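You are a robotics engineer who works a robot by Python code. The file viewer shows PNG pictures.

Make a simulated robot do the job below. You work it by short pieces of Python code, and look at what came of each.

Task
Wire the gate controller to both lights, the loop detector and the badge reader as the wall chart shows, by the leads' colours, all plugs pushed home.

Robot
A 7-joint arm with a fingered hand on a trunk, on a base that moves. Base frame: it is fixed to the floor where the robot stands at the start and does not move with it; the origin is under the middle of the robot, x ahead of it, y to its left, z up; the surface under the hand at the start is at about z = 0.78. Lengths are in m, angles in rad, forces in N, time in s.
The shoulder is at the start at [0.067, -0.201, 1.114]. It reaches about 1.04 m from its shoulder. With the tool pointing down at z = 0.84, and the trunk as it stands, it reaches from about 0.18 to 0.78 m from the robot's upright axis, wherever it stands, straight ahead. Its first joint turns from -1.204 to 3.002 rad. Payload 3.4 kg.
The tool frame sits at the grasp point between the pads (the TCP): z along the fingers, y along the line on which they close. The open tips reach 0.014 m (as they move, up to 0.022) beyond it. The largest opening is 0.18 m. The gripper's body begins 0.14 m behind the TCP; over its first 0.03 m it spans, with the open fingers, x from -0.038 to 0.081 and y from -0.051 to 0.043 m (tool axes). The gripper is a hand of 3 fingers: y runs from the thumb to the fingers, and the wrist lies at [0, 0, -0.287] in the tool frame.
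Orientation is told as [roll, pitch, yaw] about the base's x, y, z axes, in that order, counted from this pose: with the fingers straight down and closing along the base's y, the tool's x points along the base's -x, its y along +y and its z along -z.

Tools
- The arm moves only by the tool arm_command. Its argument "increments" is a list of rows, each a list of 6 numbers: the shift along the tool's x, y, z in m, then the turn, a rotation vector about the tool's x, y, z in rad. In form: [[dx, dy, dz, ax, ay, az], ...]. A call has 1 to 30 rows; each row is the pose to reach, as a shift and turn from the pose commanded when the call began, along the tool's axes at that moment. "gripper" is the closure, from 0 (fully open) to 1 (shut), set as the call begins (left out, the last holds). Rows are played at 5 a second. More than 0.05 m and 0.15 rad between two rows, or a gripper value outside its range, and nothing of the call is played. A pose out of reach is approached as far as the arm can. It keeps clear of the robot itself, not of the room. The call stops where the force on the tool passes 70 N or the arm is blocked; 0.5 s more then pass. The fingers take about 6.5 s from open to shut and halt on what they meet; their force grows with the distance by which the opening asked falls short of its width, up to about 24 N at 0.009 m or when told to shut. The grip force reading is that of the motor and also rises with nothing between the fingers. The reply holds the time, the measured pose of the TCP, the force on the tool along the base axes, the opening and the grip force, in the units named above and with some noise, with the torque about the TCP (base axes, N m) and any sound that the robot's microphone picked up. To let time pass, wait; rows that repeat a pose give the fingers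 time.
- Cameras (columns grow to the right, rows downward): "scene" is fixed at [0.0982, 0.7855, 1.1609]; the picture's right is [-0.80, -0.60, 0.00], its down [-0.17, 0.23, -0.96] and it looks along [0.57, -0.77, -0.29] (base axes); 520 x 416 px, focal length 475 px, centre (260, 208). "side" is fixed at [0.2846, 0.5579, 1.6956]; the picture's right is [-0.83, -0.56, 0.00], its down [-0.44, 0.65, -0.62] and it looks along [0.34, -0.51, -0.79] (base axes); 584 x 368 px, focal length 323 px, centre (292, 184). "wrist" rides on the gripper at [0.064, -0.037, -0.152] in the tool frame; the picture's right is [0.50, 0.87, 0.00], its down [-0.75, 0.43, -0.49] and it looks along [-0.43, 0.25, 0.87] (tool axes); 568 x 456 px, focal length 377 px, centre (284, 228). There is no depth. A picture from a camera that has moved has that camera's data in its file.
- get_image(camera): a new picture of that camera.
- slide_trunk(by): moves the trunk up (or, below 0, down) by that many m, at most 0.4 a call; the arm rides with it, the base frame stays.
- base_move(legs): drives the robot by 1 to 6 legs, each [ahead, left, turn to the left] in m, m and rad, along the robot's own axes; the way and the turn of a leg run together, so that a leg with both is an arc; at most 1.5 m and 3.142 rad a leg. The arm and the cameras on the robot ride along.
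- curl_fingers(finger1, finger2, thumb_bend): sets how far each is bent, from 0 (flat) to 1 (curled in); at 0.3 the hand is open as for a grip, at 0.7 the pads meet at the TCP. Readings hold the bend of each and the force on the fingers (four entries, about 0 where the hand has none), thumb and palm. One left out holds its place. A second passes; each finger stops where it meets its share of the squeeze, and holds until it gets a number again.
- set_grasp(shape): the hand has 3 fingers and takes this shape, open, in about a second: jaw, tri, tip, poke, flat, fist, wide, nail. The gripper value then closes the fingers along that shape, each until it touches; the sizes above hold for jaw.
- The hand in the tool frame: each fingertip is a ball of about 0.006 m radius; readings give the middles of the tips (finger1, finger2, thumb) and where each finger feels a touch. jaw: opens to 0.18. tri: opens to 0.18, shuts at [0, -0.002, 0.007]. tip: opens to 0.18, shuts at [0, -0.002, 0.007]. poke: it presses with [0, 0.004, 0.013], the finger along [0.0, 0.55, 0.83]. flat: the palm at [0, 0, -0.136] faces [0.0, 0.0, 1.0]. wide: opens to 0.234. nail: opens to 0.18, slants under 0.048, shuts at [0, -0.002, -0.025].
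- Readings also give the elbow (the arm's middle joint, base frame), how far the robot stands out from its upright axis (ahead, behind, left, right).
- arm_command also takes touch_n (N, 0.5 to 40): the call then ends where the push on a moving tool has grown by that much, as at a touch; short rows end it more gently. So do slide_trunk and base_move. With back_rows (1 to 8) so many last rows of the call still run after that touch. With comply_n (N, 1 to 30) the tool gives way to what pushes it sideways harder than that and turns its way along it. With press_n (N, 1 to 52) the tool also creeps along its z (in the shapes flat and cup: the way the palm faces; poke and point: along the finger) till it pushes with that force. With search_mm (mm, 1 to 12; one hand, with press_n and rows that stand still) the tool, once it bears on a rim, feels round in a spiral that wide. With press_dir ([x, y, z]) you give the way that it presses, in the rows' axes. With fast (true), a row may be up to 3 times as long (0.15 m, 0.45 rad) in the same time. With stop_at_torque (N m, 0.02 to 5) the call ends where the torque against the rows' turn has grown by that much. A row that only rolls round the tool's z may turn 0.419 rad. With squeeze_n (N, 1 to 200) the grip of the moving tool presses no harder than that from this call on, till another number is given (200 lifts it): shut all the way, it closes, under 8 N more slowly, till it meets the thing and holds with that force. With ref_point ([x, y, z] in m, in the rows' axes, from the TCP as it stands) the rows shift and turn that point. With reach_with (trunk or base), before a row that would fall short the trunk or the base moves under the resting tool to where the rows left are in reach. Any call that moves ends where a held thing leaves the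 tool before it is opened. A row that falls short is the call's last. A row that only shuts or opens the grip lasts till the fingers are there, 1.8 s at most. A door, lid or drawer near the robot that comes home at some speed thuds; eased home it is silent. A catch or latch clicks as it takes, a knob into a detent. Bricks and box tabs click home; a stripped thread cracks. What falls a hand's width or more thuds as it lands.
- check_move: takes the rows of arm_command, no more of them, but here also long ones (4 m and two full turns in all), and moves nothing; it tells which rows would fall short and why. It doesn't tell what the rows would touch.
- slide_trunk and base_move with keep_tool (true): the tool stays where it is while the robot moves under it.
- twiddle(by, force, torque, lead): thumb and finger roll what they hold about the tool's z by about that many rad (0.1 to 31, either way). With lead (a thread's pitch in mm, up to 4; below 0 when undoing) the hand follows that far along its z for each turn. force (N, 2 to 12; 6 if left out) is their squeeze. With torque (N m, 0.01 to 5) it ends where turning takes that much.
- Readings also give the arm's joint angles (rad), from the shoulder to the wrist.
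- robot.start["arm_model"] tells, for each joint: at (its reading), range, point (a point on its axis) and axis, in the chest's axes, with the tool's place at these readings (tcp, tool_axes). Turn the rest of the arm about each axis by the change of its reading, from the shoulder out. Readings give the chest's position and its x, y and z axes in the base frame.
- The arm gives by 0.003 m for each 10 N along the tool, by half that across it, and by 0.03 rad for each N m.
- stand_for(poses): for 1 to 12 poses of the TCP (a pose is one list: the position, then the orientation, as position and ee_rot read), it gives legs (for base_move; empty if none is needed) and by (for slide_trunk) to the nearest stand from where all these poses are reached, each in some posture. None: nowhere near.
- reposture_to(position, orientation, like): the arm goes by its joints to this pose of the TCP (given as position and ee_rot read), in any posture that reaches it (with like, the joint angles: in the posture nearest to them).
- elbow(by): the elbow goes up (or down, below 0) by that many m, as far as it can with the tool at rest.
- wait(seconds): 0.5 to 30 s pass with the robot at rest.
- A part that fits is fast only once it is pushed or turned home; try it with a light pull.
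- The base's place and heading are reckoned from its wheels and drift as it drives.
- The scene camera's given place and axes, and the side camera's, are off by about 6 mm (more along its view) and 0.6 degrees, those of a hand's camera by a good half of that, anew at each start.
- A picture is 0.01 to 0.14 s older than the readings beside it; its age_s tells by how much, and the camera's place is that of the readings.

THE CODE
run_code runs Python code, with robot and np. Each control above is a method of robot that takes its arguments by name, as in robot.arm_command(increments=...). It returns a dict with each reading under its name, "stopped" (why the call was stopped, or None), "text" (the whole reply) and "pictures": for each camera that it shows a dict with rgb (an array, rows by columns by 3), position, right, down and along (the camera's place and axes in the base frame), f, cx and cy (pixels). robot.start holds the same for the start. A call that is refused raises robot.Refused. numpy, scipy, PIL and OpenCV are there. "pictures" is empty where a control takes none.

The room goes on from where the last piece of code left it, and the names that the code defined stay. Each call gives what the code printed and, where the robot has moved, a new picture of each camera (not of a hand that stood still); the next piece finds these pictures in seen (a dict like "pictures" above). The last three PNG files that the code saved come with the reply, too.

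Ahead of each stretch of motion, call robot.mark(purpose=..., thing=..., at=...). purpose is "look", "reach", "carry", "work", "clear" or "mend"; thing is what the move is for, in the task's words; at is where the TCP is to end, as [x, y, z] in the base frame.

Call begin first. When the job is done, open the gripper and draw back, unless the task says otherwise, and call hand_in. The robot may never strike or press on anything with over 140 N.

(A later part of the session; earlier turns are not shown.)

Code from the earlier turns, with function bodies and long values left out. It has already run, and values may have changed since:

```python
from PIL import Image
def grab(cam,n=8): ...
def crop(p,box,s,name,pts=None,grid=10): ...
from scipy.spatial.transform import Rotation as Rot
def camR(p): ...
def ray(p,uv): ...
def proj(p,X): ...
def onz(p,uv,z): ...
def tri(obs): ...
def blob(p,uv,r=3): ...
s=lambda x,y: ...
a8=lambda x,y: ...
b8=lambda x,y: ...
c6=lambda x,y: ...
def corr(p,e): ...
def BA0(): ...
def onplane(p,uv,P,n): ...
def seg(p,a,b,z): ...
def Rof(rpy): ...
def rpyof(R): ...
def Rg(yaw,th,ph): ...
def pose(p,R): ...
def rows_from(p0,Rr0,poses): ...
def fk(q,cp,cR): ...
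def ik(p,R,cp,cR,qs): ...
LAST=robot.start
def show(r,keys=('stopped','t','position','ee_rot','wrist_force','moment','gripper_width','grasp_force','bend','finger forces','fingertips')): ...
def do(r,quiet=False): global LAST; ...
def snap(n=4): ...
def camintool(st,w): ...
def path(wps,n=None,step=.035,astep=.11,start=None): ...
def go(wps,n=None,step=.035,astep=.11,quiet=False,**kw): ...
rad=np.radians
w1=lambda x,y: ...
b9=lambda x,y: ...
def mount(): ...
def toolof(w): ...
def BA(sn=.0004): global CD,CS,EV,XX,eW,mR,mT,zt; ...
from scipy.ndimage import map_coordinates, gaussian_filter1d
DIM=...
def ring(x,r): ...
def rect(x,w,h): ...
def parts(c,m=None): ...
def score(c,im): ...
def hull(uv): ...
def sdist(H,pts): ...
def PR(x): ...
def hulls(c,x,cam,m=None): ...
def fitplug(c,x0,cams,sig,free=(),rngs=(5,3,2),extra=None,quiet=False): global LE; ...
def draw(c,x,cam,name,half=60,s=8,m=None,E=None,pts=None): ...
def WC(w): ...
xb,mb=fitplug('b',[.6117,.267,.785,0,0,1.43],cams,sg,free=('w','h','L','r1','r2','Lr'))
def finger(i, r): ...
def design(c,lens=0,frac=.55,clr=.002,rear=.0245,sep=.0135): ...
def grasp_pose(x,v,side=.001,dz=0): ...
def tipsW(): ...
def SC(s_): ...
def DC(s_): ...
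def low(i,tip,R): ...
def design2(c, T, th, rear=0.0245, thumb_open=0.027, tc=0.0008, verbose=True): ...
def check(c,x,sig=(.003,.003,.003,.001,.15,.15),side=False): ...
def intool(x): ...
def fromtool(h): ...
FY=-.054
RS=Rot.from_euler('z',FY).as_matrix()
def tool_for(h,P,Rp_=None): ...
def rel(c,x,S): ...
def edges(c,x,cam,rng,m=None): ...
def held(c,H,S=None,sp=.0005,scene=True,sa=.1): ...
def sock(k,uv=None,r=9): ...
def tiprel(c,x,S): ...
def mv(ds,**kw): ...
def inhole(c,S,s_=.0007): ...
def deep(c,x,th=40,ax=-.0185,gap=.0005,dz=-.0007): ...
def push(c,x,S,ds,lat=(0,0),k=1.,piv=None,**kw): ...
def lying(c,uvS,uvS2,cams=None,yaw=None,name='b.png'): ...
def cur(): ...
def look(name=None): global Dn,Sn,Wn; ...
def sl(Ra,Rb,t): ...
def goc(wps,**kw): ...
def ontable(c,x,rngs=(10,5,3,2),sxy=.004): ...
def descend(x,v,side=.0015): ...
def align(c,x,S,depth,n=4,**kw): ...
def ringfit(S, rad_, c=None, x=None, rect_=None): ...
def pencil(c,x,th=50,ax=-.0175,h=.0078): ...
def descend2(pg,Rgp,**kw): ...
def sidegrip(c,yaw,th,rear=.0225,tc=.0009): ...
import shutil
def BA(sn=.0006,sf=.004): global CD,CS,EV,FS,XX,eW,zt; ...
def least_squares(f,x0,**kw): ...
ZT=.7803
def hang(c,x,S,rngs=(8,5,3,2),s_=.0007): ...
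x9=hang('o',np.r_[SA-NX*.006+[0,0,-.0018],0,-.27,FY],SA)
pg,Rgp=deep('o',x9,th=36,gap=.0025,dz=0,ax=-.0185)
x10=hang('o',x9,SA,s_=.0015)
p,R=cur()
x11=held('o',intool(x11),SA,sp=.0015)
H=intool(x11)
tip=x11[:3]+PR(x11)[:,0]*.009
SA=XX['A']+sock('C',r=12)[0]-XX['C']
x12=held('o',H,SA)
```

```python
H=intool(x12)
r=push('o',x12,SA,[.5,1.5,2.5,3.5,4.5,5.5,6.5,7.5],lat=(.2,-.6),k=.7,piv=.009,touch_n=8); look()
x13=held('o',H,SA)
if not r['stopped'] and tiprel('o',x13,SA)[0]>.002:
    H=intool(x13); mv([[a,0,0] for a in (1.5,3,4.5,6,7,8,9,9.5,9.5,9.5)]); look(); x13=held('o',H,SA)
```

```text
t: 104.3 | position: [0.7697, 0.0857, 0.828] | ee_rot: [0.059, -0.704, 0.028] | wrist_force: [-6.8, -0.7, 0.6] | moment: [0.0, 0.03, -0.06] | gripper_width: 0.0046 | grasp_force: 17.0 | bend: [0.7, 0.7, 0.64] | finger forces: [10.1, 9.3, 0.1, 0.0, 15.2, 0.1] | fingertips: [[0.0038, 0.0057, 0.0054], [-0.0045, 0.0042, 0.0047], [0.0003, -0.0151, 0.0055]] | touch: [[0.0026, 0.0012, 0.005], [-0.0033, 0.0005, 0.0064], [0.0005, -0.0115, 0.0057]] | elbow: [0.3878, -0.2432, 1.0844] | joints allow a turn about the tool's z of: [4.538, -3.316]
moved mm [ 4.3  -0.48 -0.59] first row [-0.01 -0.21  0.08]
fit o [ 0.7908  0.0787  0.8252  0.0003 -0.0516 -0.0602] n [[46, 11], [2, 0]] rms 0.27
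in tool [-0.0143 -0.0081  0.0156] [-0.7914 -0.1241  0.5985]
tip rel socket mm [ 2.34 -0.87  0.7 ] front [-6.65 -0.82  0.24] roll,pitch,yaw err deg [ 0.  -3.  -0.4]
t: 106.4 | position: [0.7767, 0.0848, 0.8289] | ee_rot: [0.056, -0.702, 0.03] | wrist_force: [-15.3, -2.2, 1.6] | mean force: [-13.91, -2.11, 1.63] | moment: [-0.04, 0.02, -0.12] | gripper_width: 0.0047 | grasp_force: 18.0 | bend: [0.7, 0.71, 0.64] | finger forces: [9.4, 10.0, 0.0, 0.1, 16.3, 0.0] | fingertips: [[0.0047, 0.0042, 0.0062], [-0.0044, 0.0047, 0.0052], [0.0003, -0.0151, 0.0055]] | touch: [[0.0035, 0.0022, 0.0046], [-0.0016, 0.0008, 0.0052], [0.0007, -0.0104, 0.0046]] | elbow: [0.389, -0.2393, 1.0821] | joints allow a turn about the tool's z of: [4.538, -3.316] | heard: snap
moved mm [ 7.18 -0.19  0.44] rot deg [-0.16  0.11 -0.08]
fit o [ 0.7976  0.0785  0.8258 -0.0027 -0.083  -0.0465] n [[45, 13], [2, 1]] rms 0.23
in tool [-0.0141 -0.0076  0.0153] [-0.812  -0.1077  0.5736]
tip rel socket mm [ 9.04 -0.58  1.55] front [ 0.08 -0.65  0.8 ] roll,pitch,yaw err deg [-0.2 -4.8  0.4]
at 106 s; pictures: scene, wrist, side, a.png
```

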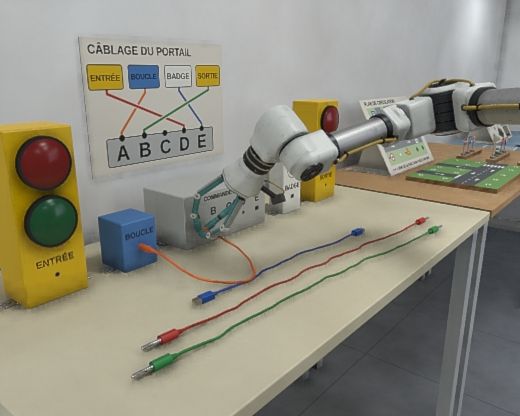

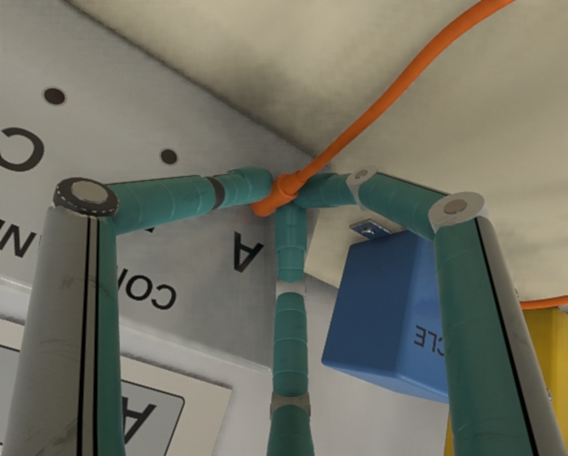

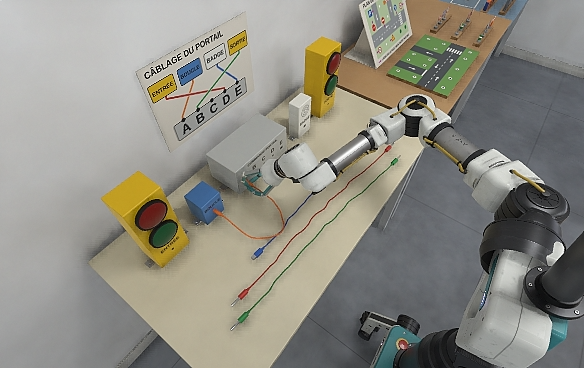

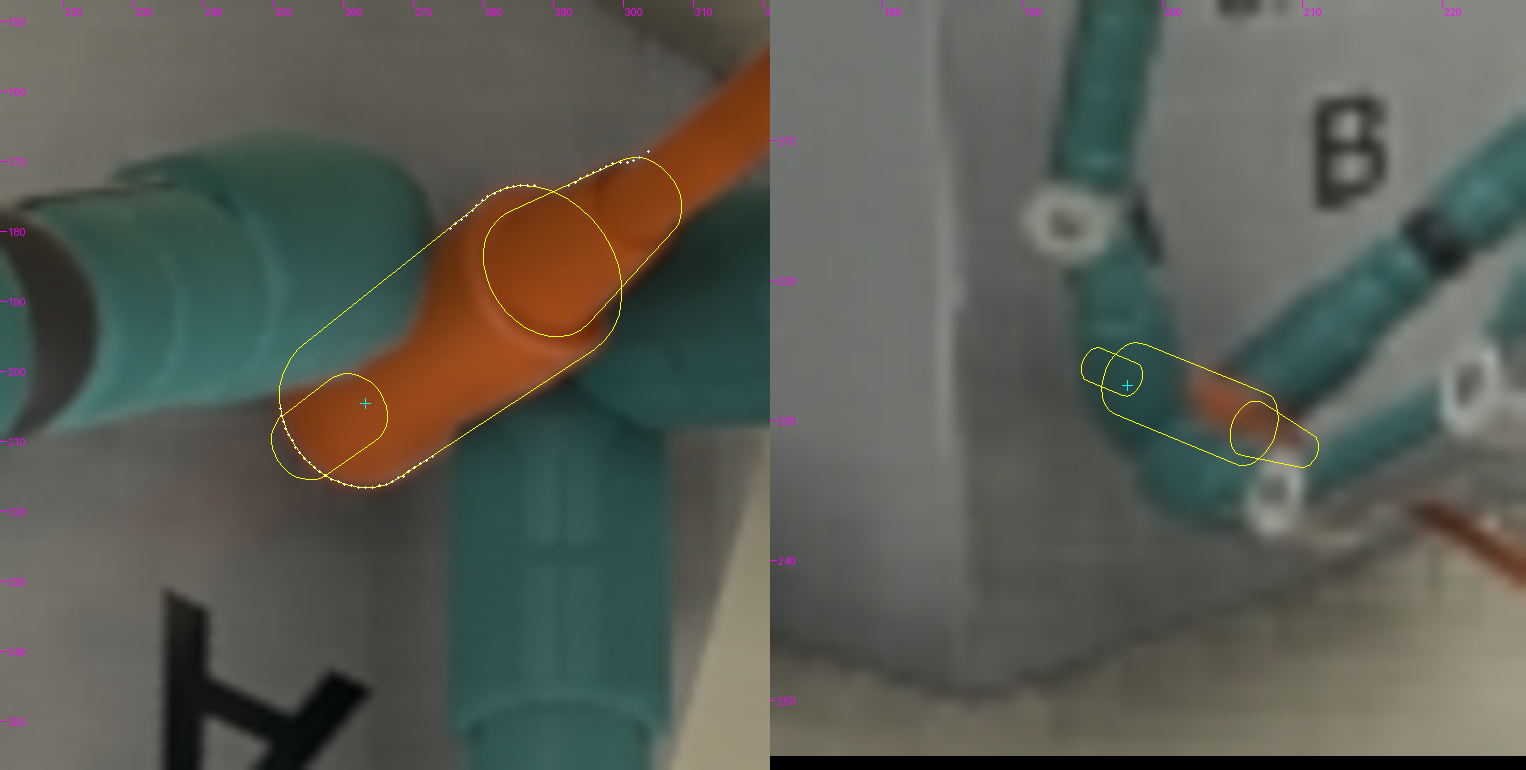

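```python
H=intool(x13)
mv([[a,-.6,.5] for a in (-4,-7,-8.8,-8.8,-8.8,-8.8)]); look(); x14=held('o',H,SA)
```

```text
t: 107.7 | position: [0.7737, 0.0851, 0.8283] | ee_rot: [0.057, -0.708, 0.031] | wrist_force: [1.1, -1.1, 0.5] | mean force: [0.58, -1.61, 0.25] | moment: [-0.02, -0.02, -0.05] | gripper_width: 0.0046 | grasp_force: 16.5 | bend: [0.7, 0.7, 0.64] | finger forces: [9.6, 9.2, 0.1, 0.1, 13.9, 0.0] | fingertips: [[0.0029, 0.0045, 0.0061], [-0.0058, 0.0038, 0.005], [0.0003, -0.0151, 0.0055]] | touch: [[0.0024, 0.001, 0.0047], [-0.003, 0.0007, 0.0061], [0.0003, -0.0112, 0.0048]] | elbow: [0.3892, -0.243, 1.0801] | joints allow a turn about the tool's z of: [4.538, -3.316]
moved mm [-3.87  0.22 -0.47] rot deg [ 0.07 -0.33  0.16]
fit o [ 0.7941  0.0786  0.8256 -0.0012 -0.0651 -0.0497] n [[46, 12], [2, 0]] rms 0.3
in tool [-0.0145 -0.0081  0.0154] [-0.7978 -0.1147  0.592 ]
tip rel socket mm [ 5.62 -0.7   1.17] front [-3.36 -0.74  0.59] roll,pitch,yaw err deg [-0.1 -3.7  0.2]
at 108 s; pictures: scene, wrist, side, a.png
```

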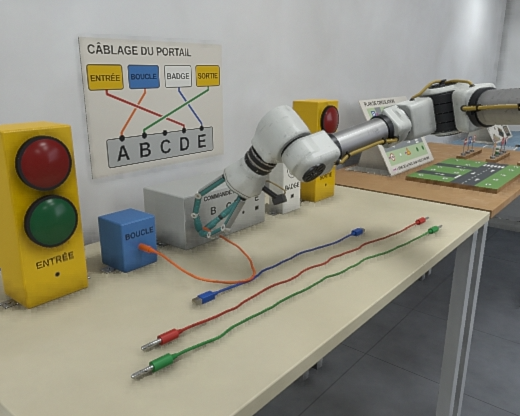

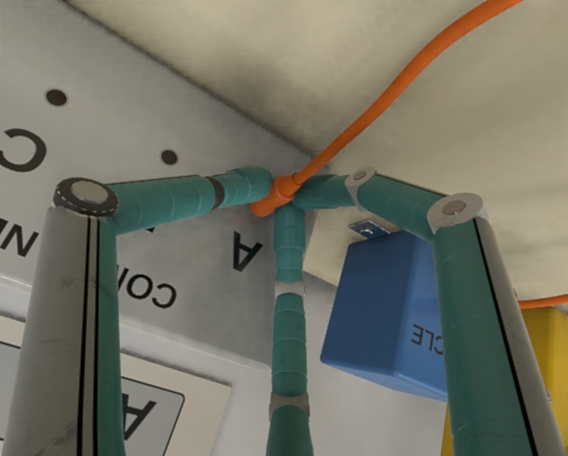

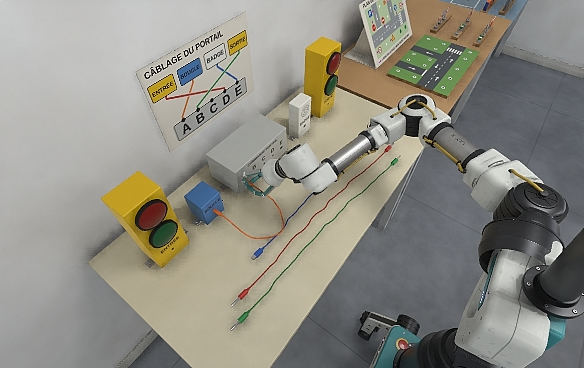

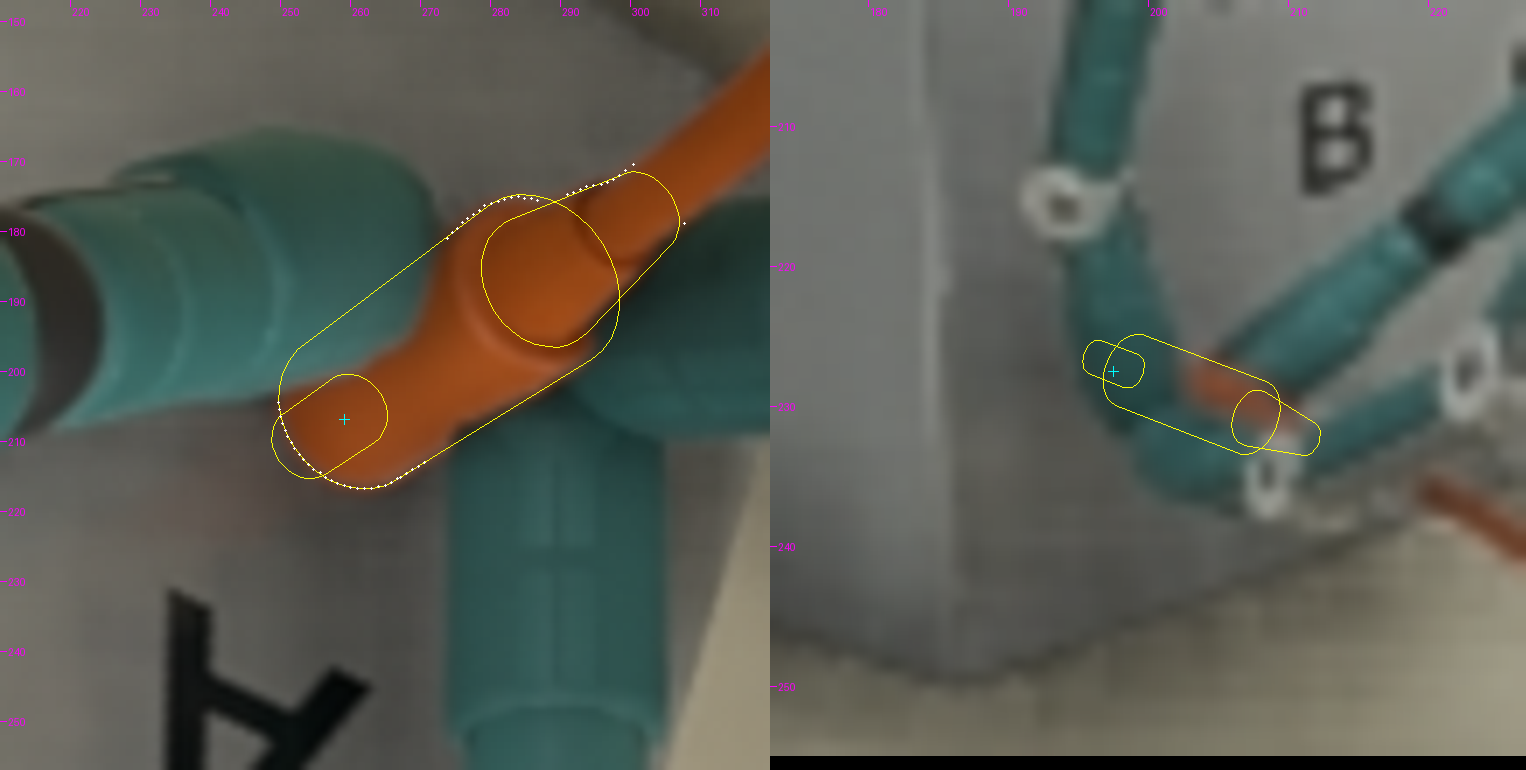

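```python
def campose(keys,r=12):
    # camera shift from visible free sockets
    w=WC(Wn); uv=np.array([blob(w,proj(w,XX[k]),r) for k in keys]); X=np.array([XX[k] for k in keys])
    d=least_squares(lambda d:np.r_[((proj(w,X-d)-uv)/.25).ravel(),d/.002],np.zeros(3),x_scale=.001).x; print('cam shift mm',(d@RS*1000).round(2)); return d
d0=campose('BC'); c0=Wn['position']+d0
H=intool(x14); mv([[a,-.4,0] for a in (-2,-2,-2,-2)]); look(); d1=campose('BC'); print('camera moved',(Wn['position']+d1-c0)@RS*1000)
x15=held('o',H,XX['A']-d1,sp=.0015)
```

```text
cam shift mm [ 1.16 -0.79  0.04]
t: 108.6 | position: [0.7727, 0.0847, 0.8281] | ee_rot: [0.056, -0.711, 0.033] | wrist_force: [5.7, -0.1, 0.2] | mean force: [5.02, -0.76, 0.59] | moment: [0.0, -0.06, 0.03] | gripper_width: 0.0045 | grasp_force: 16.5 | bend: [0.7, 0.7, 0.64] | finger forces: [9.6, 8.9, 0.0, 0.0, 13.5, 0.0] | fingertips: [[0.0029, 0.0045, 0.0061], [-0.0058, 0.0038, 0.005], [0.0003, -0.0151, 0.0055]] | touch: [[0.0015, 0.0014, 0.0051], [-0.003, 0.0012, 0.0057], [-0.0001, -0.0118, 0.0054]] | elbow: [0.3858, -0.2426, 1.0808] | joints allow a turn about the tool's z of: [4.538, -3.316]
moved mm [ 0.08 -0.84 -0.22] rot deg [-0.02 -0.12  0.04]
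cam shift mm [0.42 0.04 0.21]
camera moved [-0.7701 -0.0966 -0.3329]
fit o [ 0.7948  0.0778  0.8254 -0.0015 -0.0476 -0.0325] n [[44, 11], [1, 0]] rms 0.18
in tool [-0.0149 -0.0081  0.0157] [-0.7868 -0.0994  0.6092]
tip rel socket mm [ 6.72 -0.79  1.42] front [-2.26 -0.99  0.99] roll,pitch,yaw err deg [-0.1 -2.7  1.2]
at 109 s; pictures: scene, wrist, side, a.png
```

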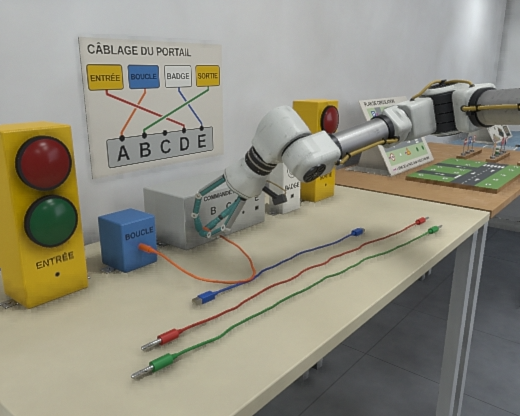

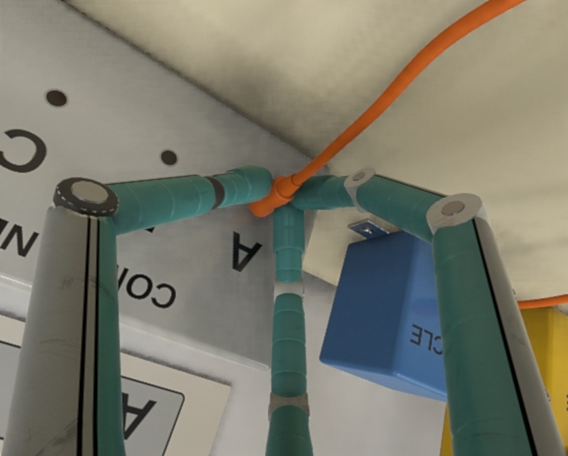

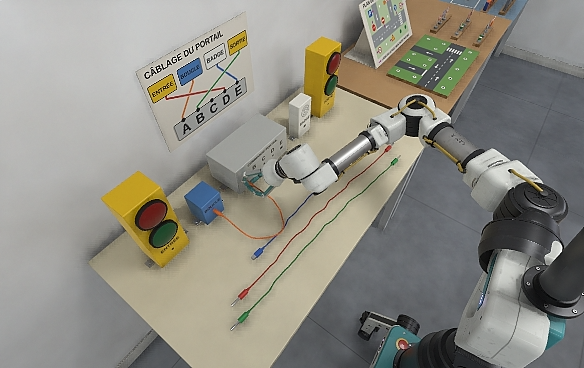

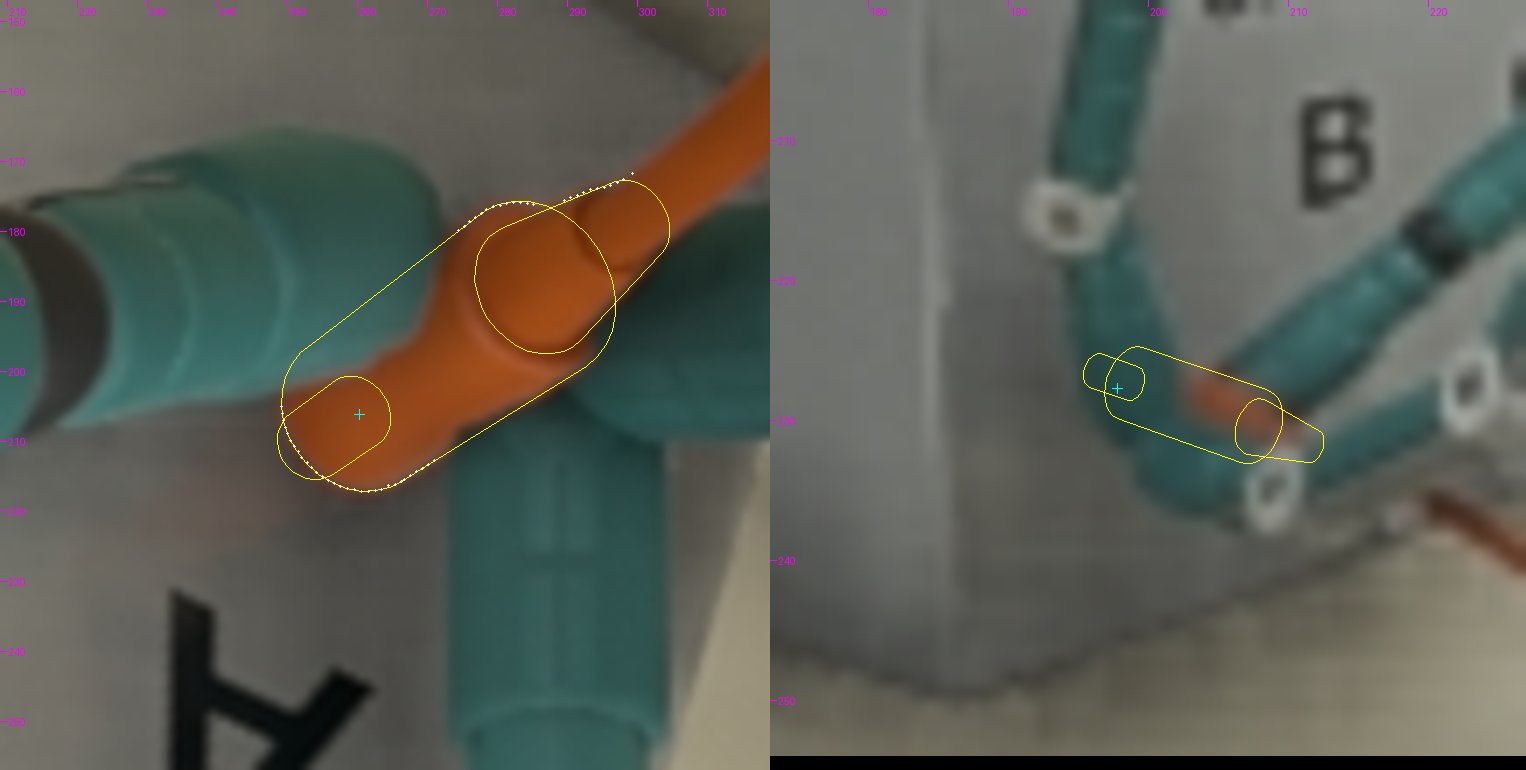

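```python
def sidegrip(c,yaw,th,rear=.0235,tc=.0007,T=None):
    Rp_=DIM[c].get('R',.0068); hc=DIM[c].get('R',.0055); T=np.array([[.0055,.0032,.007],[-.0055,.0032,.007],[0,-.026,.0078]])
    from scipy.optimize import brentq
    ph=brentq(lambda ph:low(2,T[2],Rg(rad(yaw),rad(th),ph))-low(0,T[0],Rg(rad(yaw),rad(th),ph))-tc,-.3,.3); R=Rg(rad(yaw),rad(th),ph)
    t=np.array([-rear,Rp_+.0058,0])-R@T[0]; t[2]=-hc-low(0,T[0],R); T[2,1]=-(2*Rp_+.0055)
    print('design',np.degrees(ph).round(1),((T@R.T+t)*1000).round(1).tolist()); return np.r_[t*1000,rad(yaw),rad(th),ph]
vb=sidegrip('b',-3,35,rear=.023)
pg,Rgp=grasp_pose(xb,vb,side=.0015); p,R=cur()
robot.mark(purpose='clear',thing='orange plug in A',at=list(map(float,p+RS@[-.02,.003,.035])))
do(robot.curl_fingers(finger1=.707,finger2=.707,thumb_bend=.605))
p,R=cur(); go([(p+RS@[0,.003,.001],R),(p+RS@[-.004,.003,.012],R),(p+RS@[-.015,.003,.03],R)],n=4)
robot.mark(purpose='reach',thing='blue lead, left plug',at=list(map(float,pg)))
goc([(np.array([.69,.15,.875]),sl(R,Rgp,.35)),(pg+[0.005,-.005,.04],sl(R,Rgp,.95)),(pg+[0,0,.014],Rgp)]); look('W12')
x1=ontable('b',xb)
xh,_=fitplug('o',np.r_[XX['A'],0,0,FY],[SC(Sn),DC(Dn)],np.array([.003,.0003,.0003,.001,.05,.05])); rel('o',xh,XX['A']); draw('o',xh,SC(Sn),'b.png',half=25,s=16)
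```

```text
design 3.6 [[-23.0, 12.6, 2.4], [-14.0, 11.7, 8.7], [-19.2, -10.0, 3.4]]
t: 110.0 | position: [0.7711, 0.0843, 0.8286] | ee_rot: [0.058, -0.707, 0.031] | wrist_force: [0.2, 0.9, 0.3] | mean force: [0.86, 0.45, 0.43] | moment: [-0.01, -0.01, 0.0] | gripper_width: 0.0134 | grasp_force: 0.3 | bend: [0.69, 0.68, 0.6] | finger forces: [0.3, 0.5, 0.1, 0.0, 0.1, 0.0] | fingertips: [[0.007, 0.0025, 0.0087], [-0.0071, 0.0054, 0.0102], [0.0009, -0.0235, 0.0046]] | touch: [-, [-0.0068, -0.0014, 0.0107], -] | elbow: [0.3856, -0.2416, 1.0793]
t: 111.3 | position: [0.7558, 0.088, 0.8568] | ee_rot: [0.058, -0.707, 0.031] | wrist_force: [-0.1, -0.4, -0.3] | moment: [0.02, 0.02, 0.01] | gripper_width: 0.0172 | grasp_force: 0.0 | bend: [0.68, 0.68, 0.6] | finger forces: [0.0, 0.1, 0.0, 0.0, 0.1, 0.0] | fingertips: [[0.009, 0.0024, 0.0092], [-0.0075, 0.0045, 0.0113], [0.0007, -0.0286, 0.0071]] | elbow: [0.3844, -0.248, 1.1017] | joints allow a turn about the tool's z of: [4.538, -3.316]
t: 114.7 | position: [0.5991, 0.2468, 0.8153] | ee_rot: [0.084, -0.609, 1.342] | wrist_force: [0.5, -0.5, 0.2] | moment: [-0.03, 0.02, -0.01] | gripper_width: 0.0174 | grasp_force: 0.1 | bend: [0.68, 0.68, 0.6] | finger forces: [0.0, 0.0, 0.0, 0.0, 0.1, 0.1] | fingertips: [[0.009, 0.0024, 0.0092], [-0.0075, 0.0045, 0.0113], [-0.0004, -0.0287, 0.0065]] | elbow: [0.3944, -0.2299, 1.1139] | joints allow a turn about the tool's z of: [5.411, -1.222]
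fit b [ 0.6112  0.2686  0.7858  0.0003 -0.0028  1.4607] n [[130, 22]] rms 1.04
tips in plug [[-25.1, 13.3, 16.8], [-10.3, 13.9, 24.6], [-21.2, -18.6, 22.2]]
fit o [ 0.7959  0.0786  0.8247 -0.      0.0105 -0.048 ] n [[21, 0], [15, 3]] rms 0.39
tip rel socket mm [ 7.41 -0.05 -0.06] front [-1.59 -0.11  0.03] roll,pitch,yaw err deg [-0.   0.6  0.3]
at 115 s; pictures: scene, wrist, side, a.png, b.png
```

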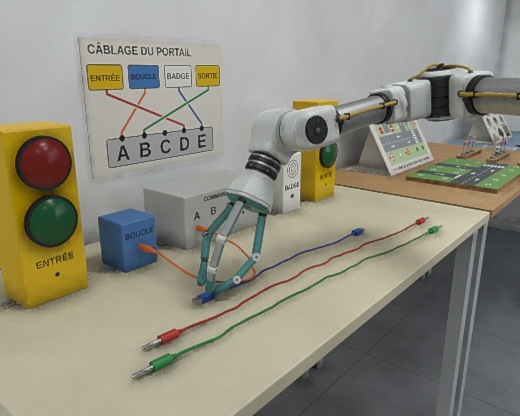

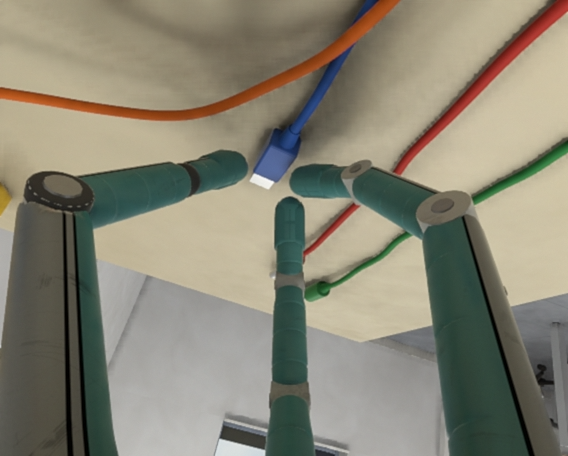

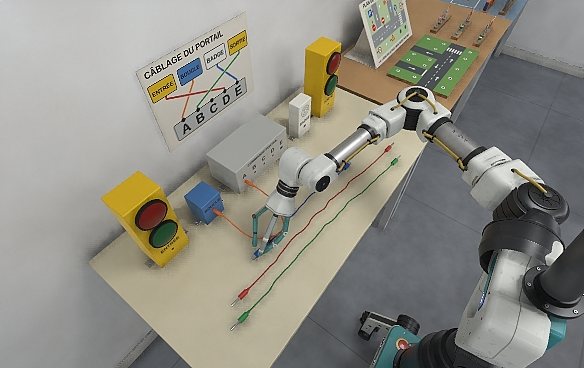

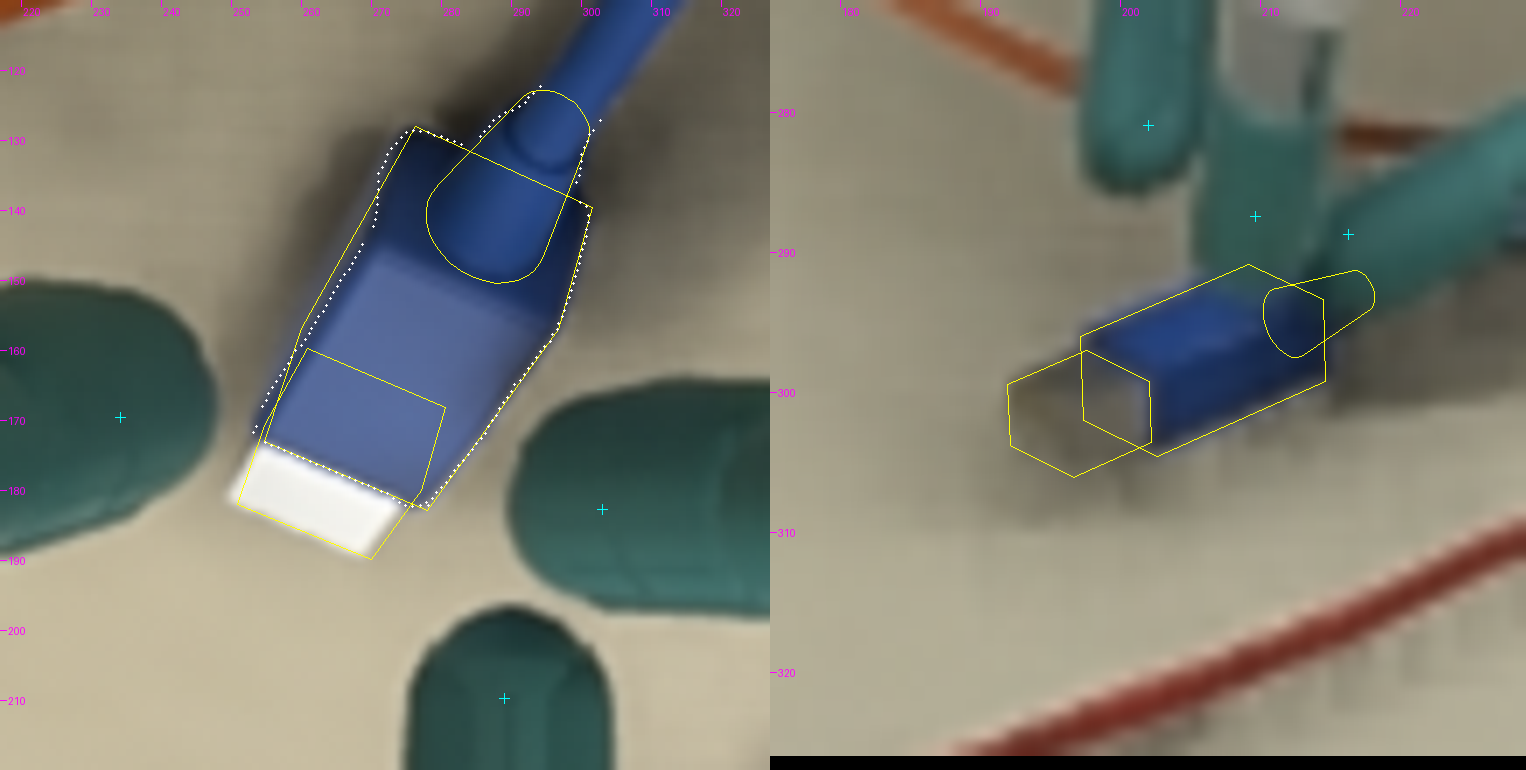

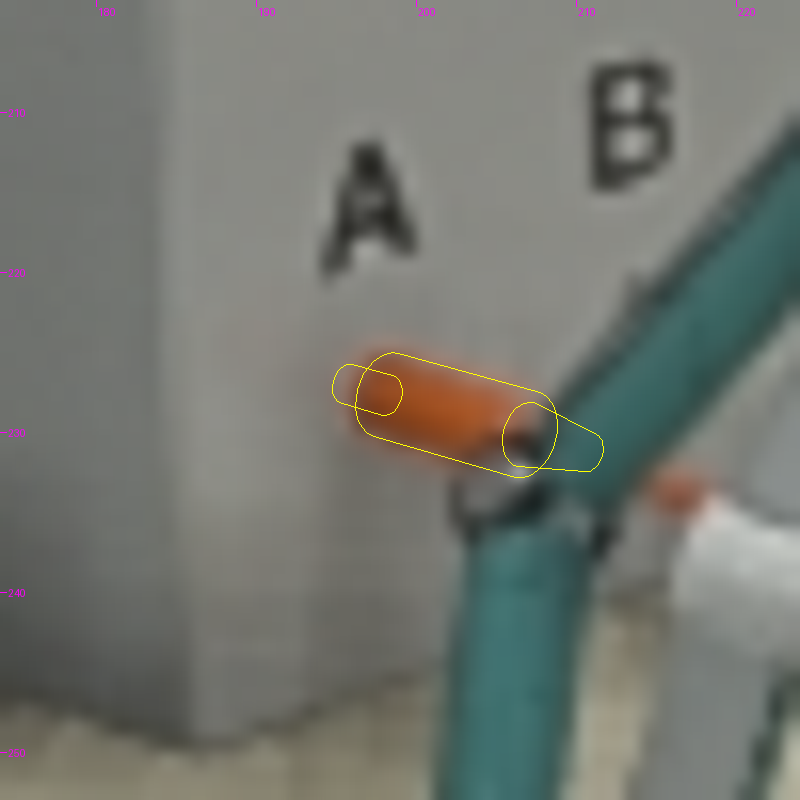

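```python
def boxedges(x0,x1_,w,h):
    E=[]; ex,ey,ez_=np.eye(3)
    for a in(-1,1):
        for b in(-1,1): E.append(([x0,a*w,b*h],[x1_,a*w,b*h],a*ey,b*ez_))
    for xx,s_ in((x0,-1),(x1_,1)):
        for a in(-1,1): E.append(([xx,a*w,-h],[xx,a*w,h],s_*ex,a*ey)); E.append(([xx,-w,a*h],[xx,w,a*h],s_*ex,a*ez_))
    return E
def teal(o): return o[1]>o[0]*1.12+2 and o[2]<o[1]*1.18
def fitblue(x0,sig,extra=None,rngs=(3,2,1.5),xi=None):
    m=DIM['b']; cam=WC(Wn); im=cam['f32']; y=np.array(x0 if xi is None else xi,float); x0=np.array(x0,float)
    for rng in rngs:
        Rr=PR(y); cp=Rr.T@(cam['position']-y[:3]); Hs=hulls('b',y,cam); obs=[]
        for part,E in((0,boxedges(-m['L'],0,m['w'],m['h'])),(2,boxedges(0,m['pl'],m['pw'],m['ph']))):
            for A,B,n1,n2 in E:
                A=np.array(A);B=np.array(B); v=(cp-A)/np.linalg.norm(cp-A); c1,c2=v@n1,v@n2
                if max(c1,c2)<.02 or 0<min(c1,c2)<.17: continue
                ab=proj(cam,y[:3]+np.array([A,B])@Rr.T); Lp=np.linalg.norm(ab[1]-ab[0]); e=(ab[1]-ab[0])/Lp; n=np.array([e[1],-e[0]])
                for t in np.arange(2,Lp-1.5,1)/Lp:
                    P=A+(B-A)*t; q=proj(cam,y[:3]+Rr@P)
                    if sdist(Hs[1],q[None])[0]<2.5 or (part==2 and sdist(Hs[0],q[None])[0]<2): continue
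                    ts=np.arange(-rng-2.5,rng+2.51,.25); xy=q+ts[:,None]*n-.5
                    col=np.stack([map_coordinates(im[...,k],xy.T[::-1],order=1) for k in range(3)],1)
                    if teal(col[0]) or teal(col[-1]) or teal(col[len(ts)//2]): continue
                    ft=np.c_[col.mean(1),2*(col[:,2]-col[:,0])]; g=np.linalg.norm(gaussian_filter1d(ft,2.5,axis=0,order=1),axis=1); k=10+np.argmax(g[10:-10])
                    if k in(10,len(ts)-11) or g[k]<1.5: continue
                    obs.append((P,q+ts[k]*n,n))
        P=np.array([o[0] for o in obs]);Q=np.array([o[1] for o in obs]);N=np.array([o[2] for o in obs])
        def f(y): return np.r_[(y-x0)/sig,((proj(cam,y[:3]+P@PR(y).T)-Q)*N).sum(1)/.7,extra(y) if extra else []]
        o=least_squares(f,y,loss='soft_l1',x_scale=[.001]*3+[.03]*3); y=o.x
    global LE; LE=[[Q]]; print('fitblue',y,len(Q),np.sqrt(np.mean(o.fun**2)).round(2)); return y
def pic(c,x,ptsW=None,ptsS=None):
    a=draw(c,x,WC(Wn),None,E=LE[0],pts=ptsW,half=55,s=7); b=draw(c,x,SC(Sn),None,half=27,s=14,pts=ptsS)
    im=Image.new('RGB',(a.width+b.width,a.height)); im.paste(a,(0,0)); im.paste(b,(a.width,0)); im.save('a.png')
    print('tips in plug',((tipsW()-x[:3])@PR(x)*1000).round(1).tolist())
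DIM['b'].update(w=.00685,h=.0055,L=.0263)
def ontableB(x,rngs=(8,4)):
    x=np.array(x); x[2]=ZT+.0055; x[3:5]=0; sg_=np.array([.004,.004,.0003,.004,.004,.15])
    xi,_=fitplug('b',x,[WC(Wn)],sg_,rngs=rngs,quiet=True); x=fitblue(x,sg_,xi=xi); pic('b',x,tipsW(),tipsW()); return x
do(robot.curl_fingers(finger1=.712,finger2=.712)); look()
x1=ontableB(xb)
```

```text
t: 115.5 | position: [0.599, 0.2468, 0.815] | ee_rot: [0.083, -0.607, 1.343] | wrist_force: [-0.3, -1.7, -0.6] | mean force: [-0.06, -0.21, -0.15] | moment: [0.04, -0.03, 0.03] | gripper_width: 0.0152 | grasp_force: 0.0 | bend: [0.71, 0.7, 0.6] | finger forces: [0.0, 0.1, 0.1, 0.0, 0.0, 0.0] | fingertips: [[0.0057, 0.0013, 0.0056], [-0.0062, 0.0028, 0.0069], [-0.0004, -0.0287, 0.0065]] | elbow: [0.396, -0.2263, 1.1126]
fitblue [ 0.6116  0.2685  0.7859  0.0032 -0.0116  1.4402] 142 0.73
tips in plug [[-24.6, 12.0, 21.4], [-14.0, 12.6, 27.1], [-20.6, -18.4, 22.1]]
at 116 s; pictures: scene, wrist, side, a.png
```

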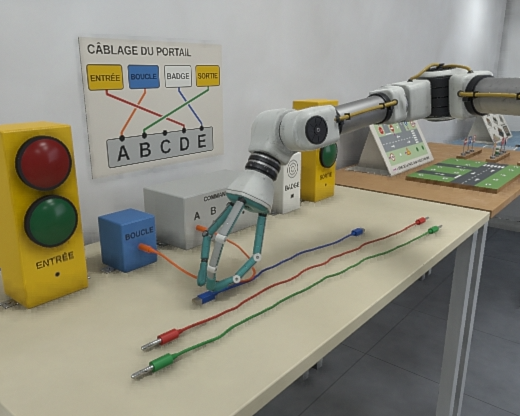

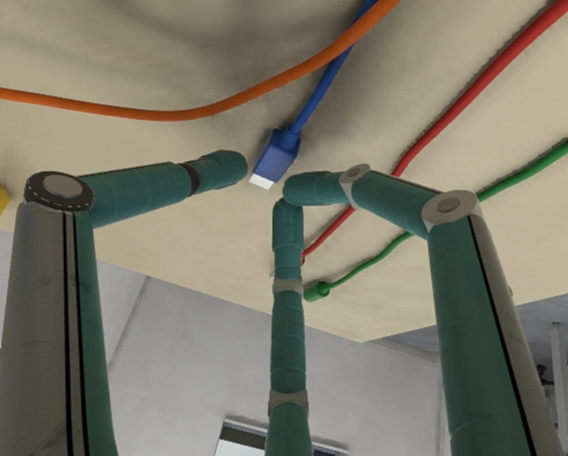

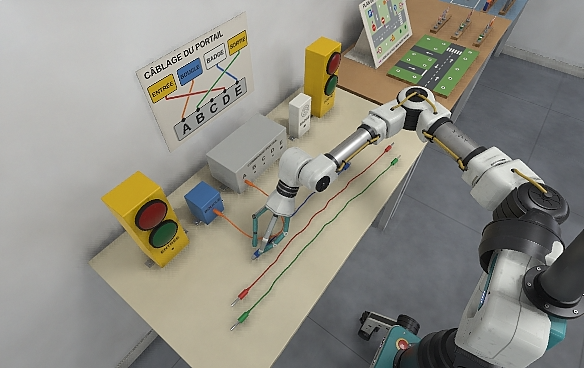

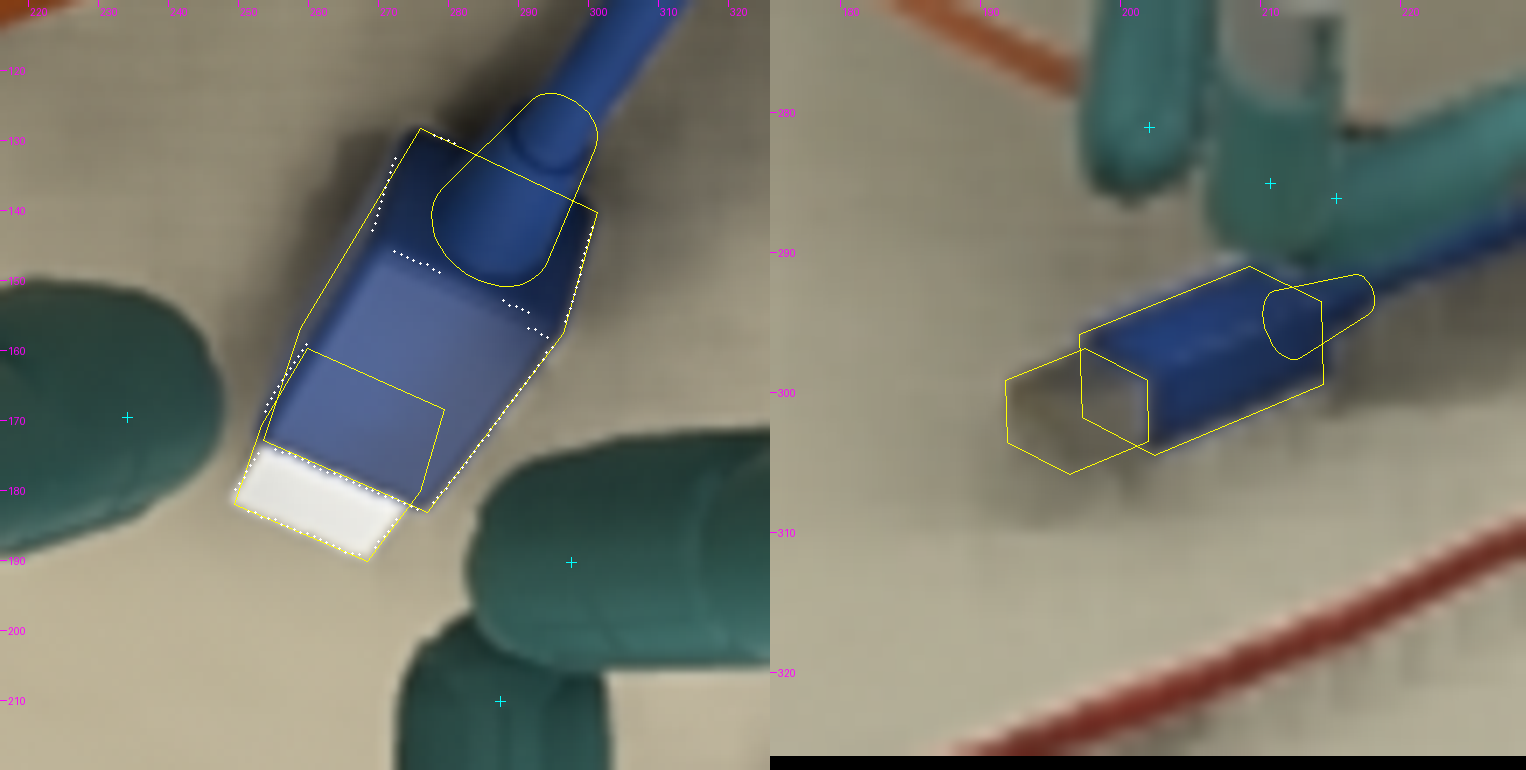

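```python
def descend3(c,x,v,rear=.023,gap=.001,sq=None):
    Rp_=DIM[c].get('R',.0068); hc=DIM[c].get('R',.0055); Rz=Rot.from_euler('z',x[5]).as_matrix(); Rn=Rz@Rg(*v[3:6])
    pg=x[:3]+Rz@[-rear,Rp_+.006+gap,.008-hc]-Rn@np.array(LAST['fingertips'][0]); p,R=cur(); h=p[2]-pg[2]
    hs=[h*.75,h*.5,h*.3,.003,.002,.001,.0002,-.0006,-.0014,-.0022,-.003]
    do(robot.arm_command(increments=rows_from(p,R,[(pg+[0,0,a],Rn) for a in hs]),touch_n=2.5,**({'squeeze_n':sq} if sq else {}))); print('tcp-pg',(cur()[0]-pg)*1000)
descend3('b',x1,vb,sq=16); look(); x2=ontableB(x1,(5,3))
shutil.copy('a.png','b.png')
T=(tipsW()-x2[:3])@PR(x2)*1000
if T[0,2]<4 and -25<T[0,0]<-20:
    do(robot.curl_fingers(thumb_bend=.75)); look(); x2b=x2.copy(); x2b[:3]+=PR(x2)[:,1]*.0012
    x3=ontableB(x2b,(4,3))
```

```text
t: 117.7 | position: [0.5975, 0.2466, 0.7955] | ee_rot: [0.073, -0.613, 1.341] | wrist_force: [-1.4, -0.2, 2.2] | moment: [0.03, -0.02, 0.01] | gripper_width: 0.0155 | grasp_force: 0.3 | bend: [0.71, 0.7, 0.6] | finger forces: [0.1, 0.0, 0.1, 0.1, 1.2, 0.0] | fingertips: [[0.0057, 0.0013, 0.0056], [-0.0057, 0.0028, 0.0073], [-0.0001, -0.0292, 0.0079]] | touch: [-, -, [0.0035, -0.0304, 0.0143]] | elbow: [0.3978, -0.2281, 1.1046] | joints allow a turn about the tool's z of: [4.712, -1.222] | stopped in row 9: the force on the tool changed by as much as was asked; the commanded pose now lies on the row's line, as far along as the tool got
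tcp-pg [ 1.2395 -2.0717  0.3045]
fitblue [ 0.6132  0.2673  0.786   0.0001 -0.0129  1.4296] 123 0.72
tips in plug [[-24.0, 13.7, 3.0], [-13.6, 14.4, 8.1], [-19.4, -17.1, 2.6]]
t: 118.7 | position: [0.5977, 0.2473, 0.7964] | ee_rot: [0.071, -0.609, 1.34] | wrist_force: [0.4, -0.9, 1.3] | mean force: [0.34, -0.18, 1.55] | moment: [-0.03, -0.03, 0.0] | gripper_width: 0.011 | grasp_force: 1.7 | bend: [0.7, 0.7, 0.63] | finger forces: [0.1, 0.1, 0.0, 0.0, 2.9, 0.1] | fingertips: [[0.0054, 0.0021, 0.0056], [-0.0057, 0.0028, 0.0073], [0.0001, -0.0234, 0.0089]] | touch: [-, -, [0.0026, -0.0236, 0.0136]] | elbow: [0.3955, -0.2289, 1.0986]
fitblue [ 0.6117  0.2678  0.786   0.0001 -0.0092  1.4573] 103 0.62
tips in plug [[-23.0, 13.3, 3.2], [-12.9, 13.0, 8.1], [-18.8, -12.5, 1.9]]
at 119 s; pictures: scene, wrist, side, b.png, a.png
```

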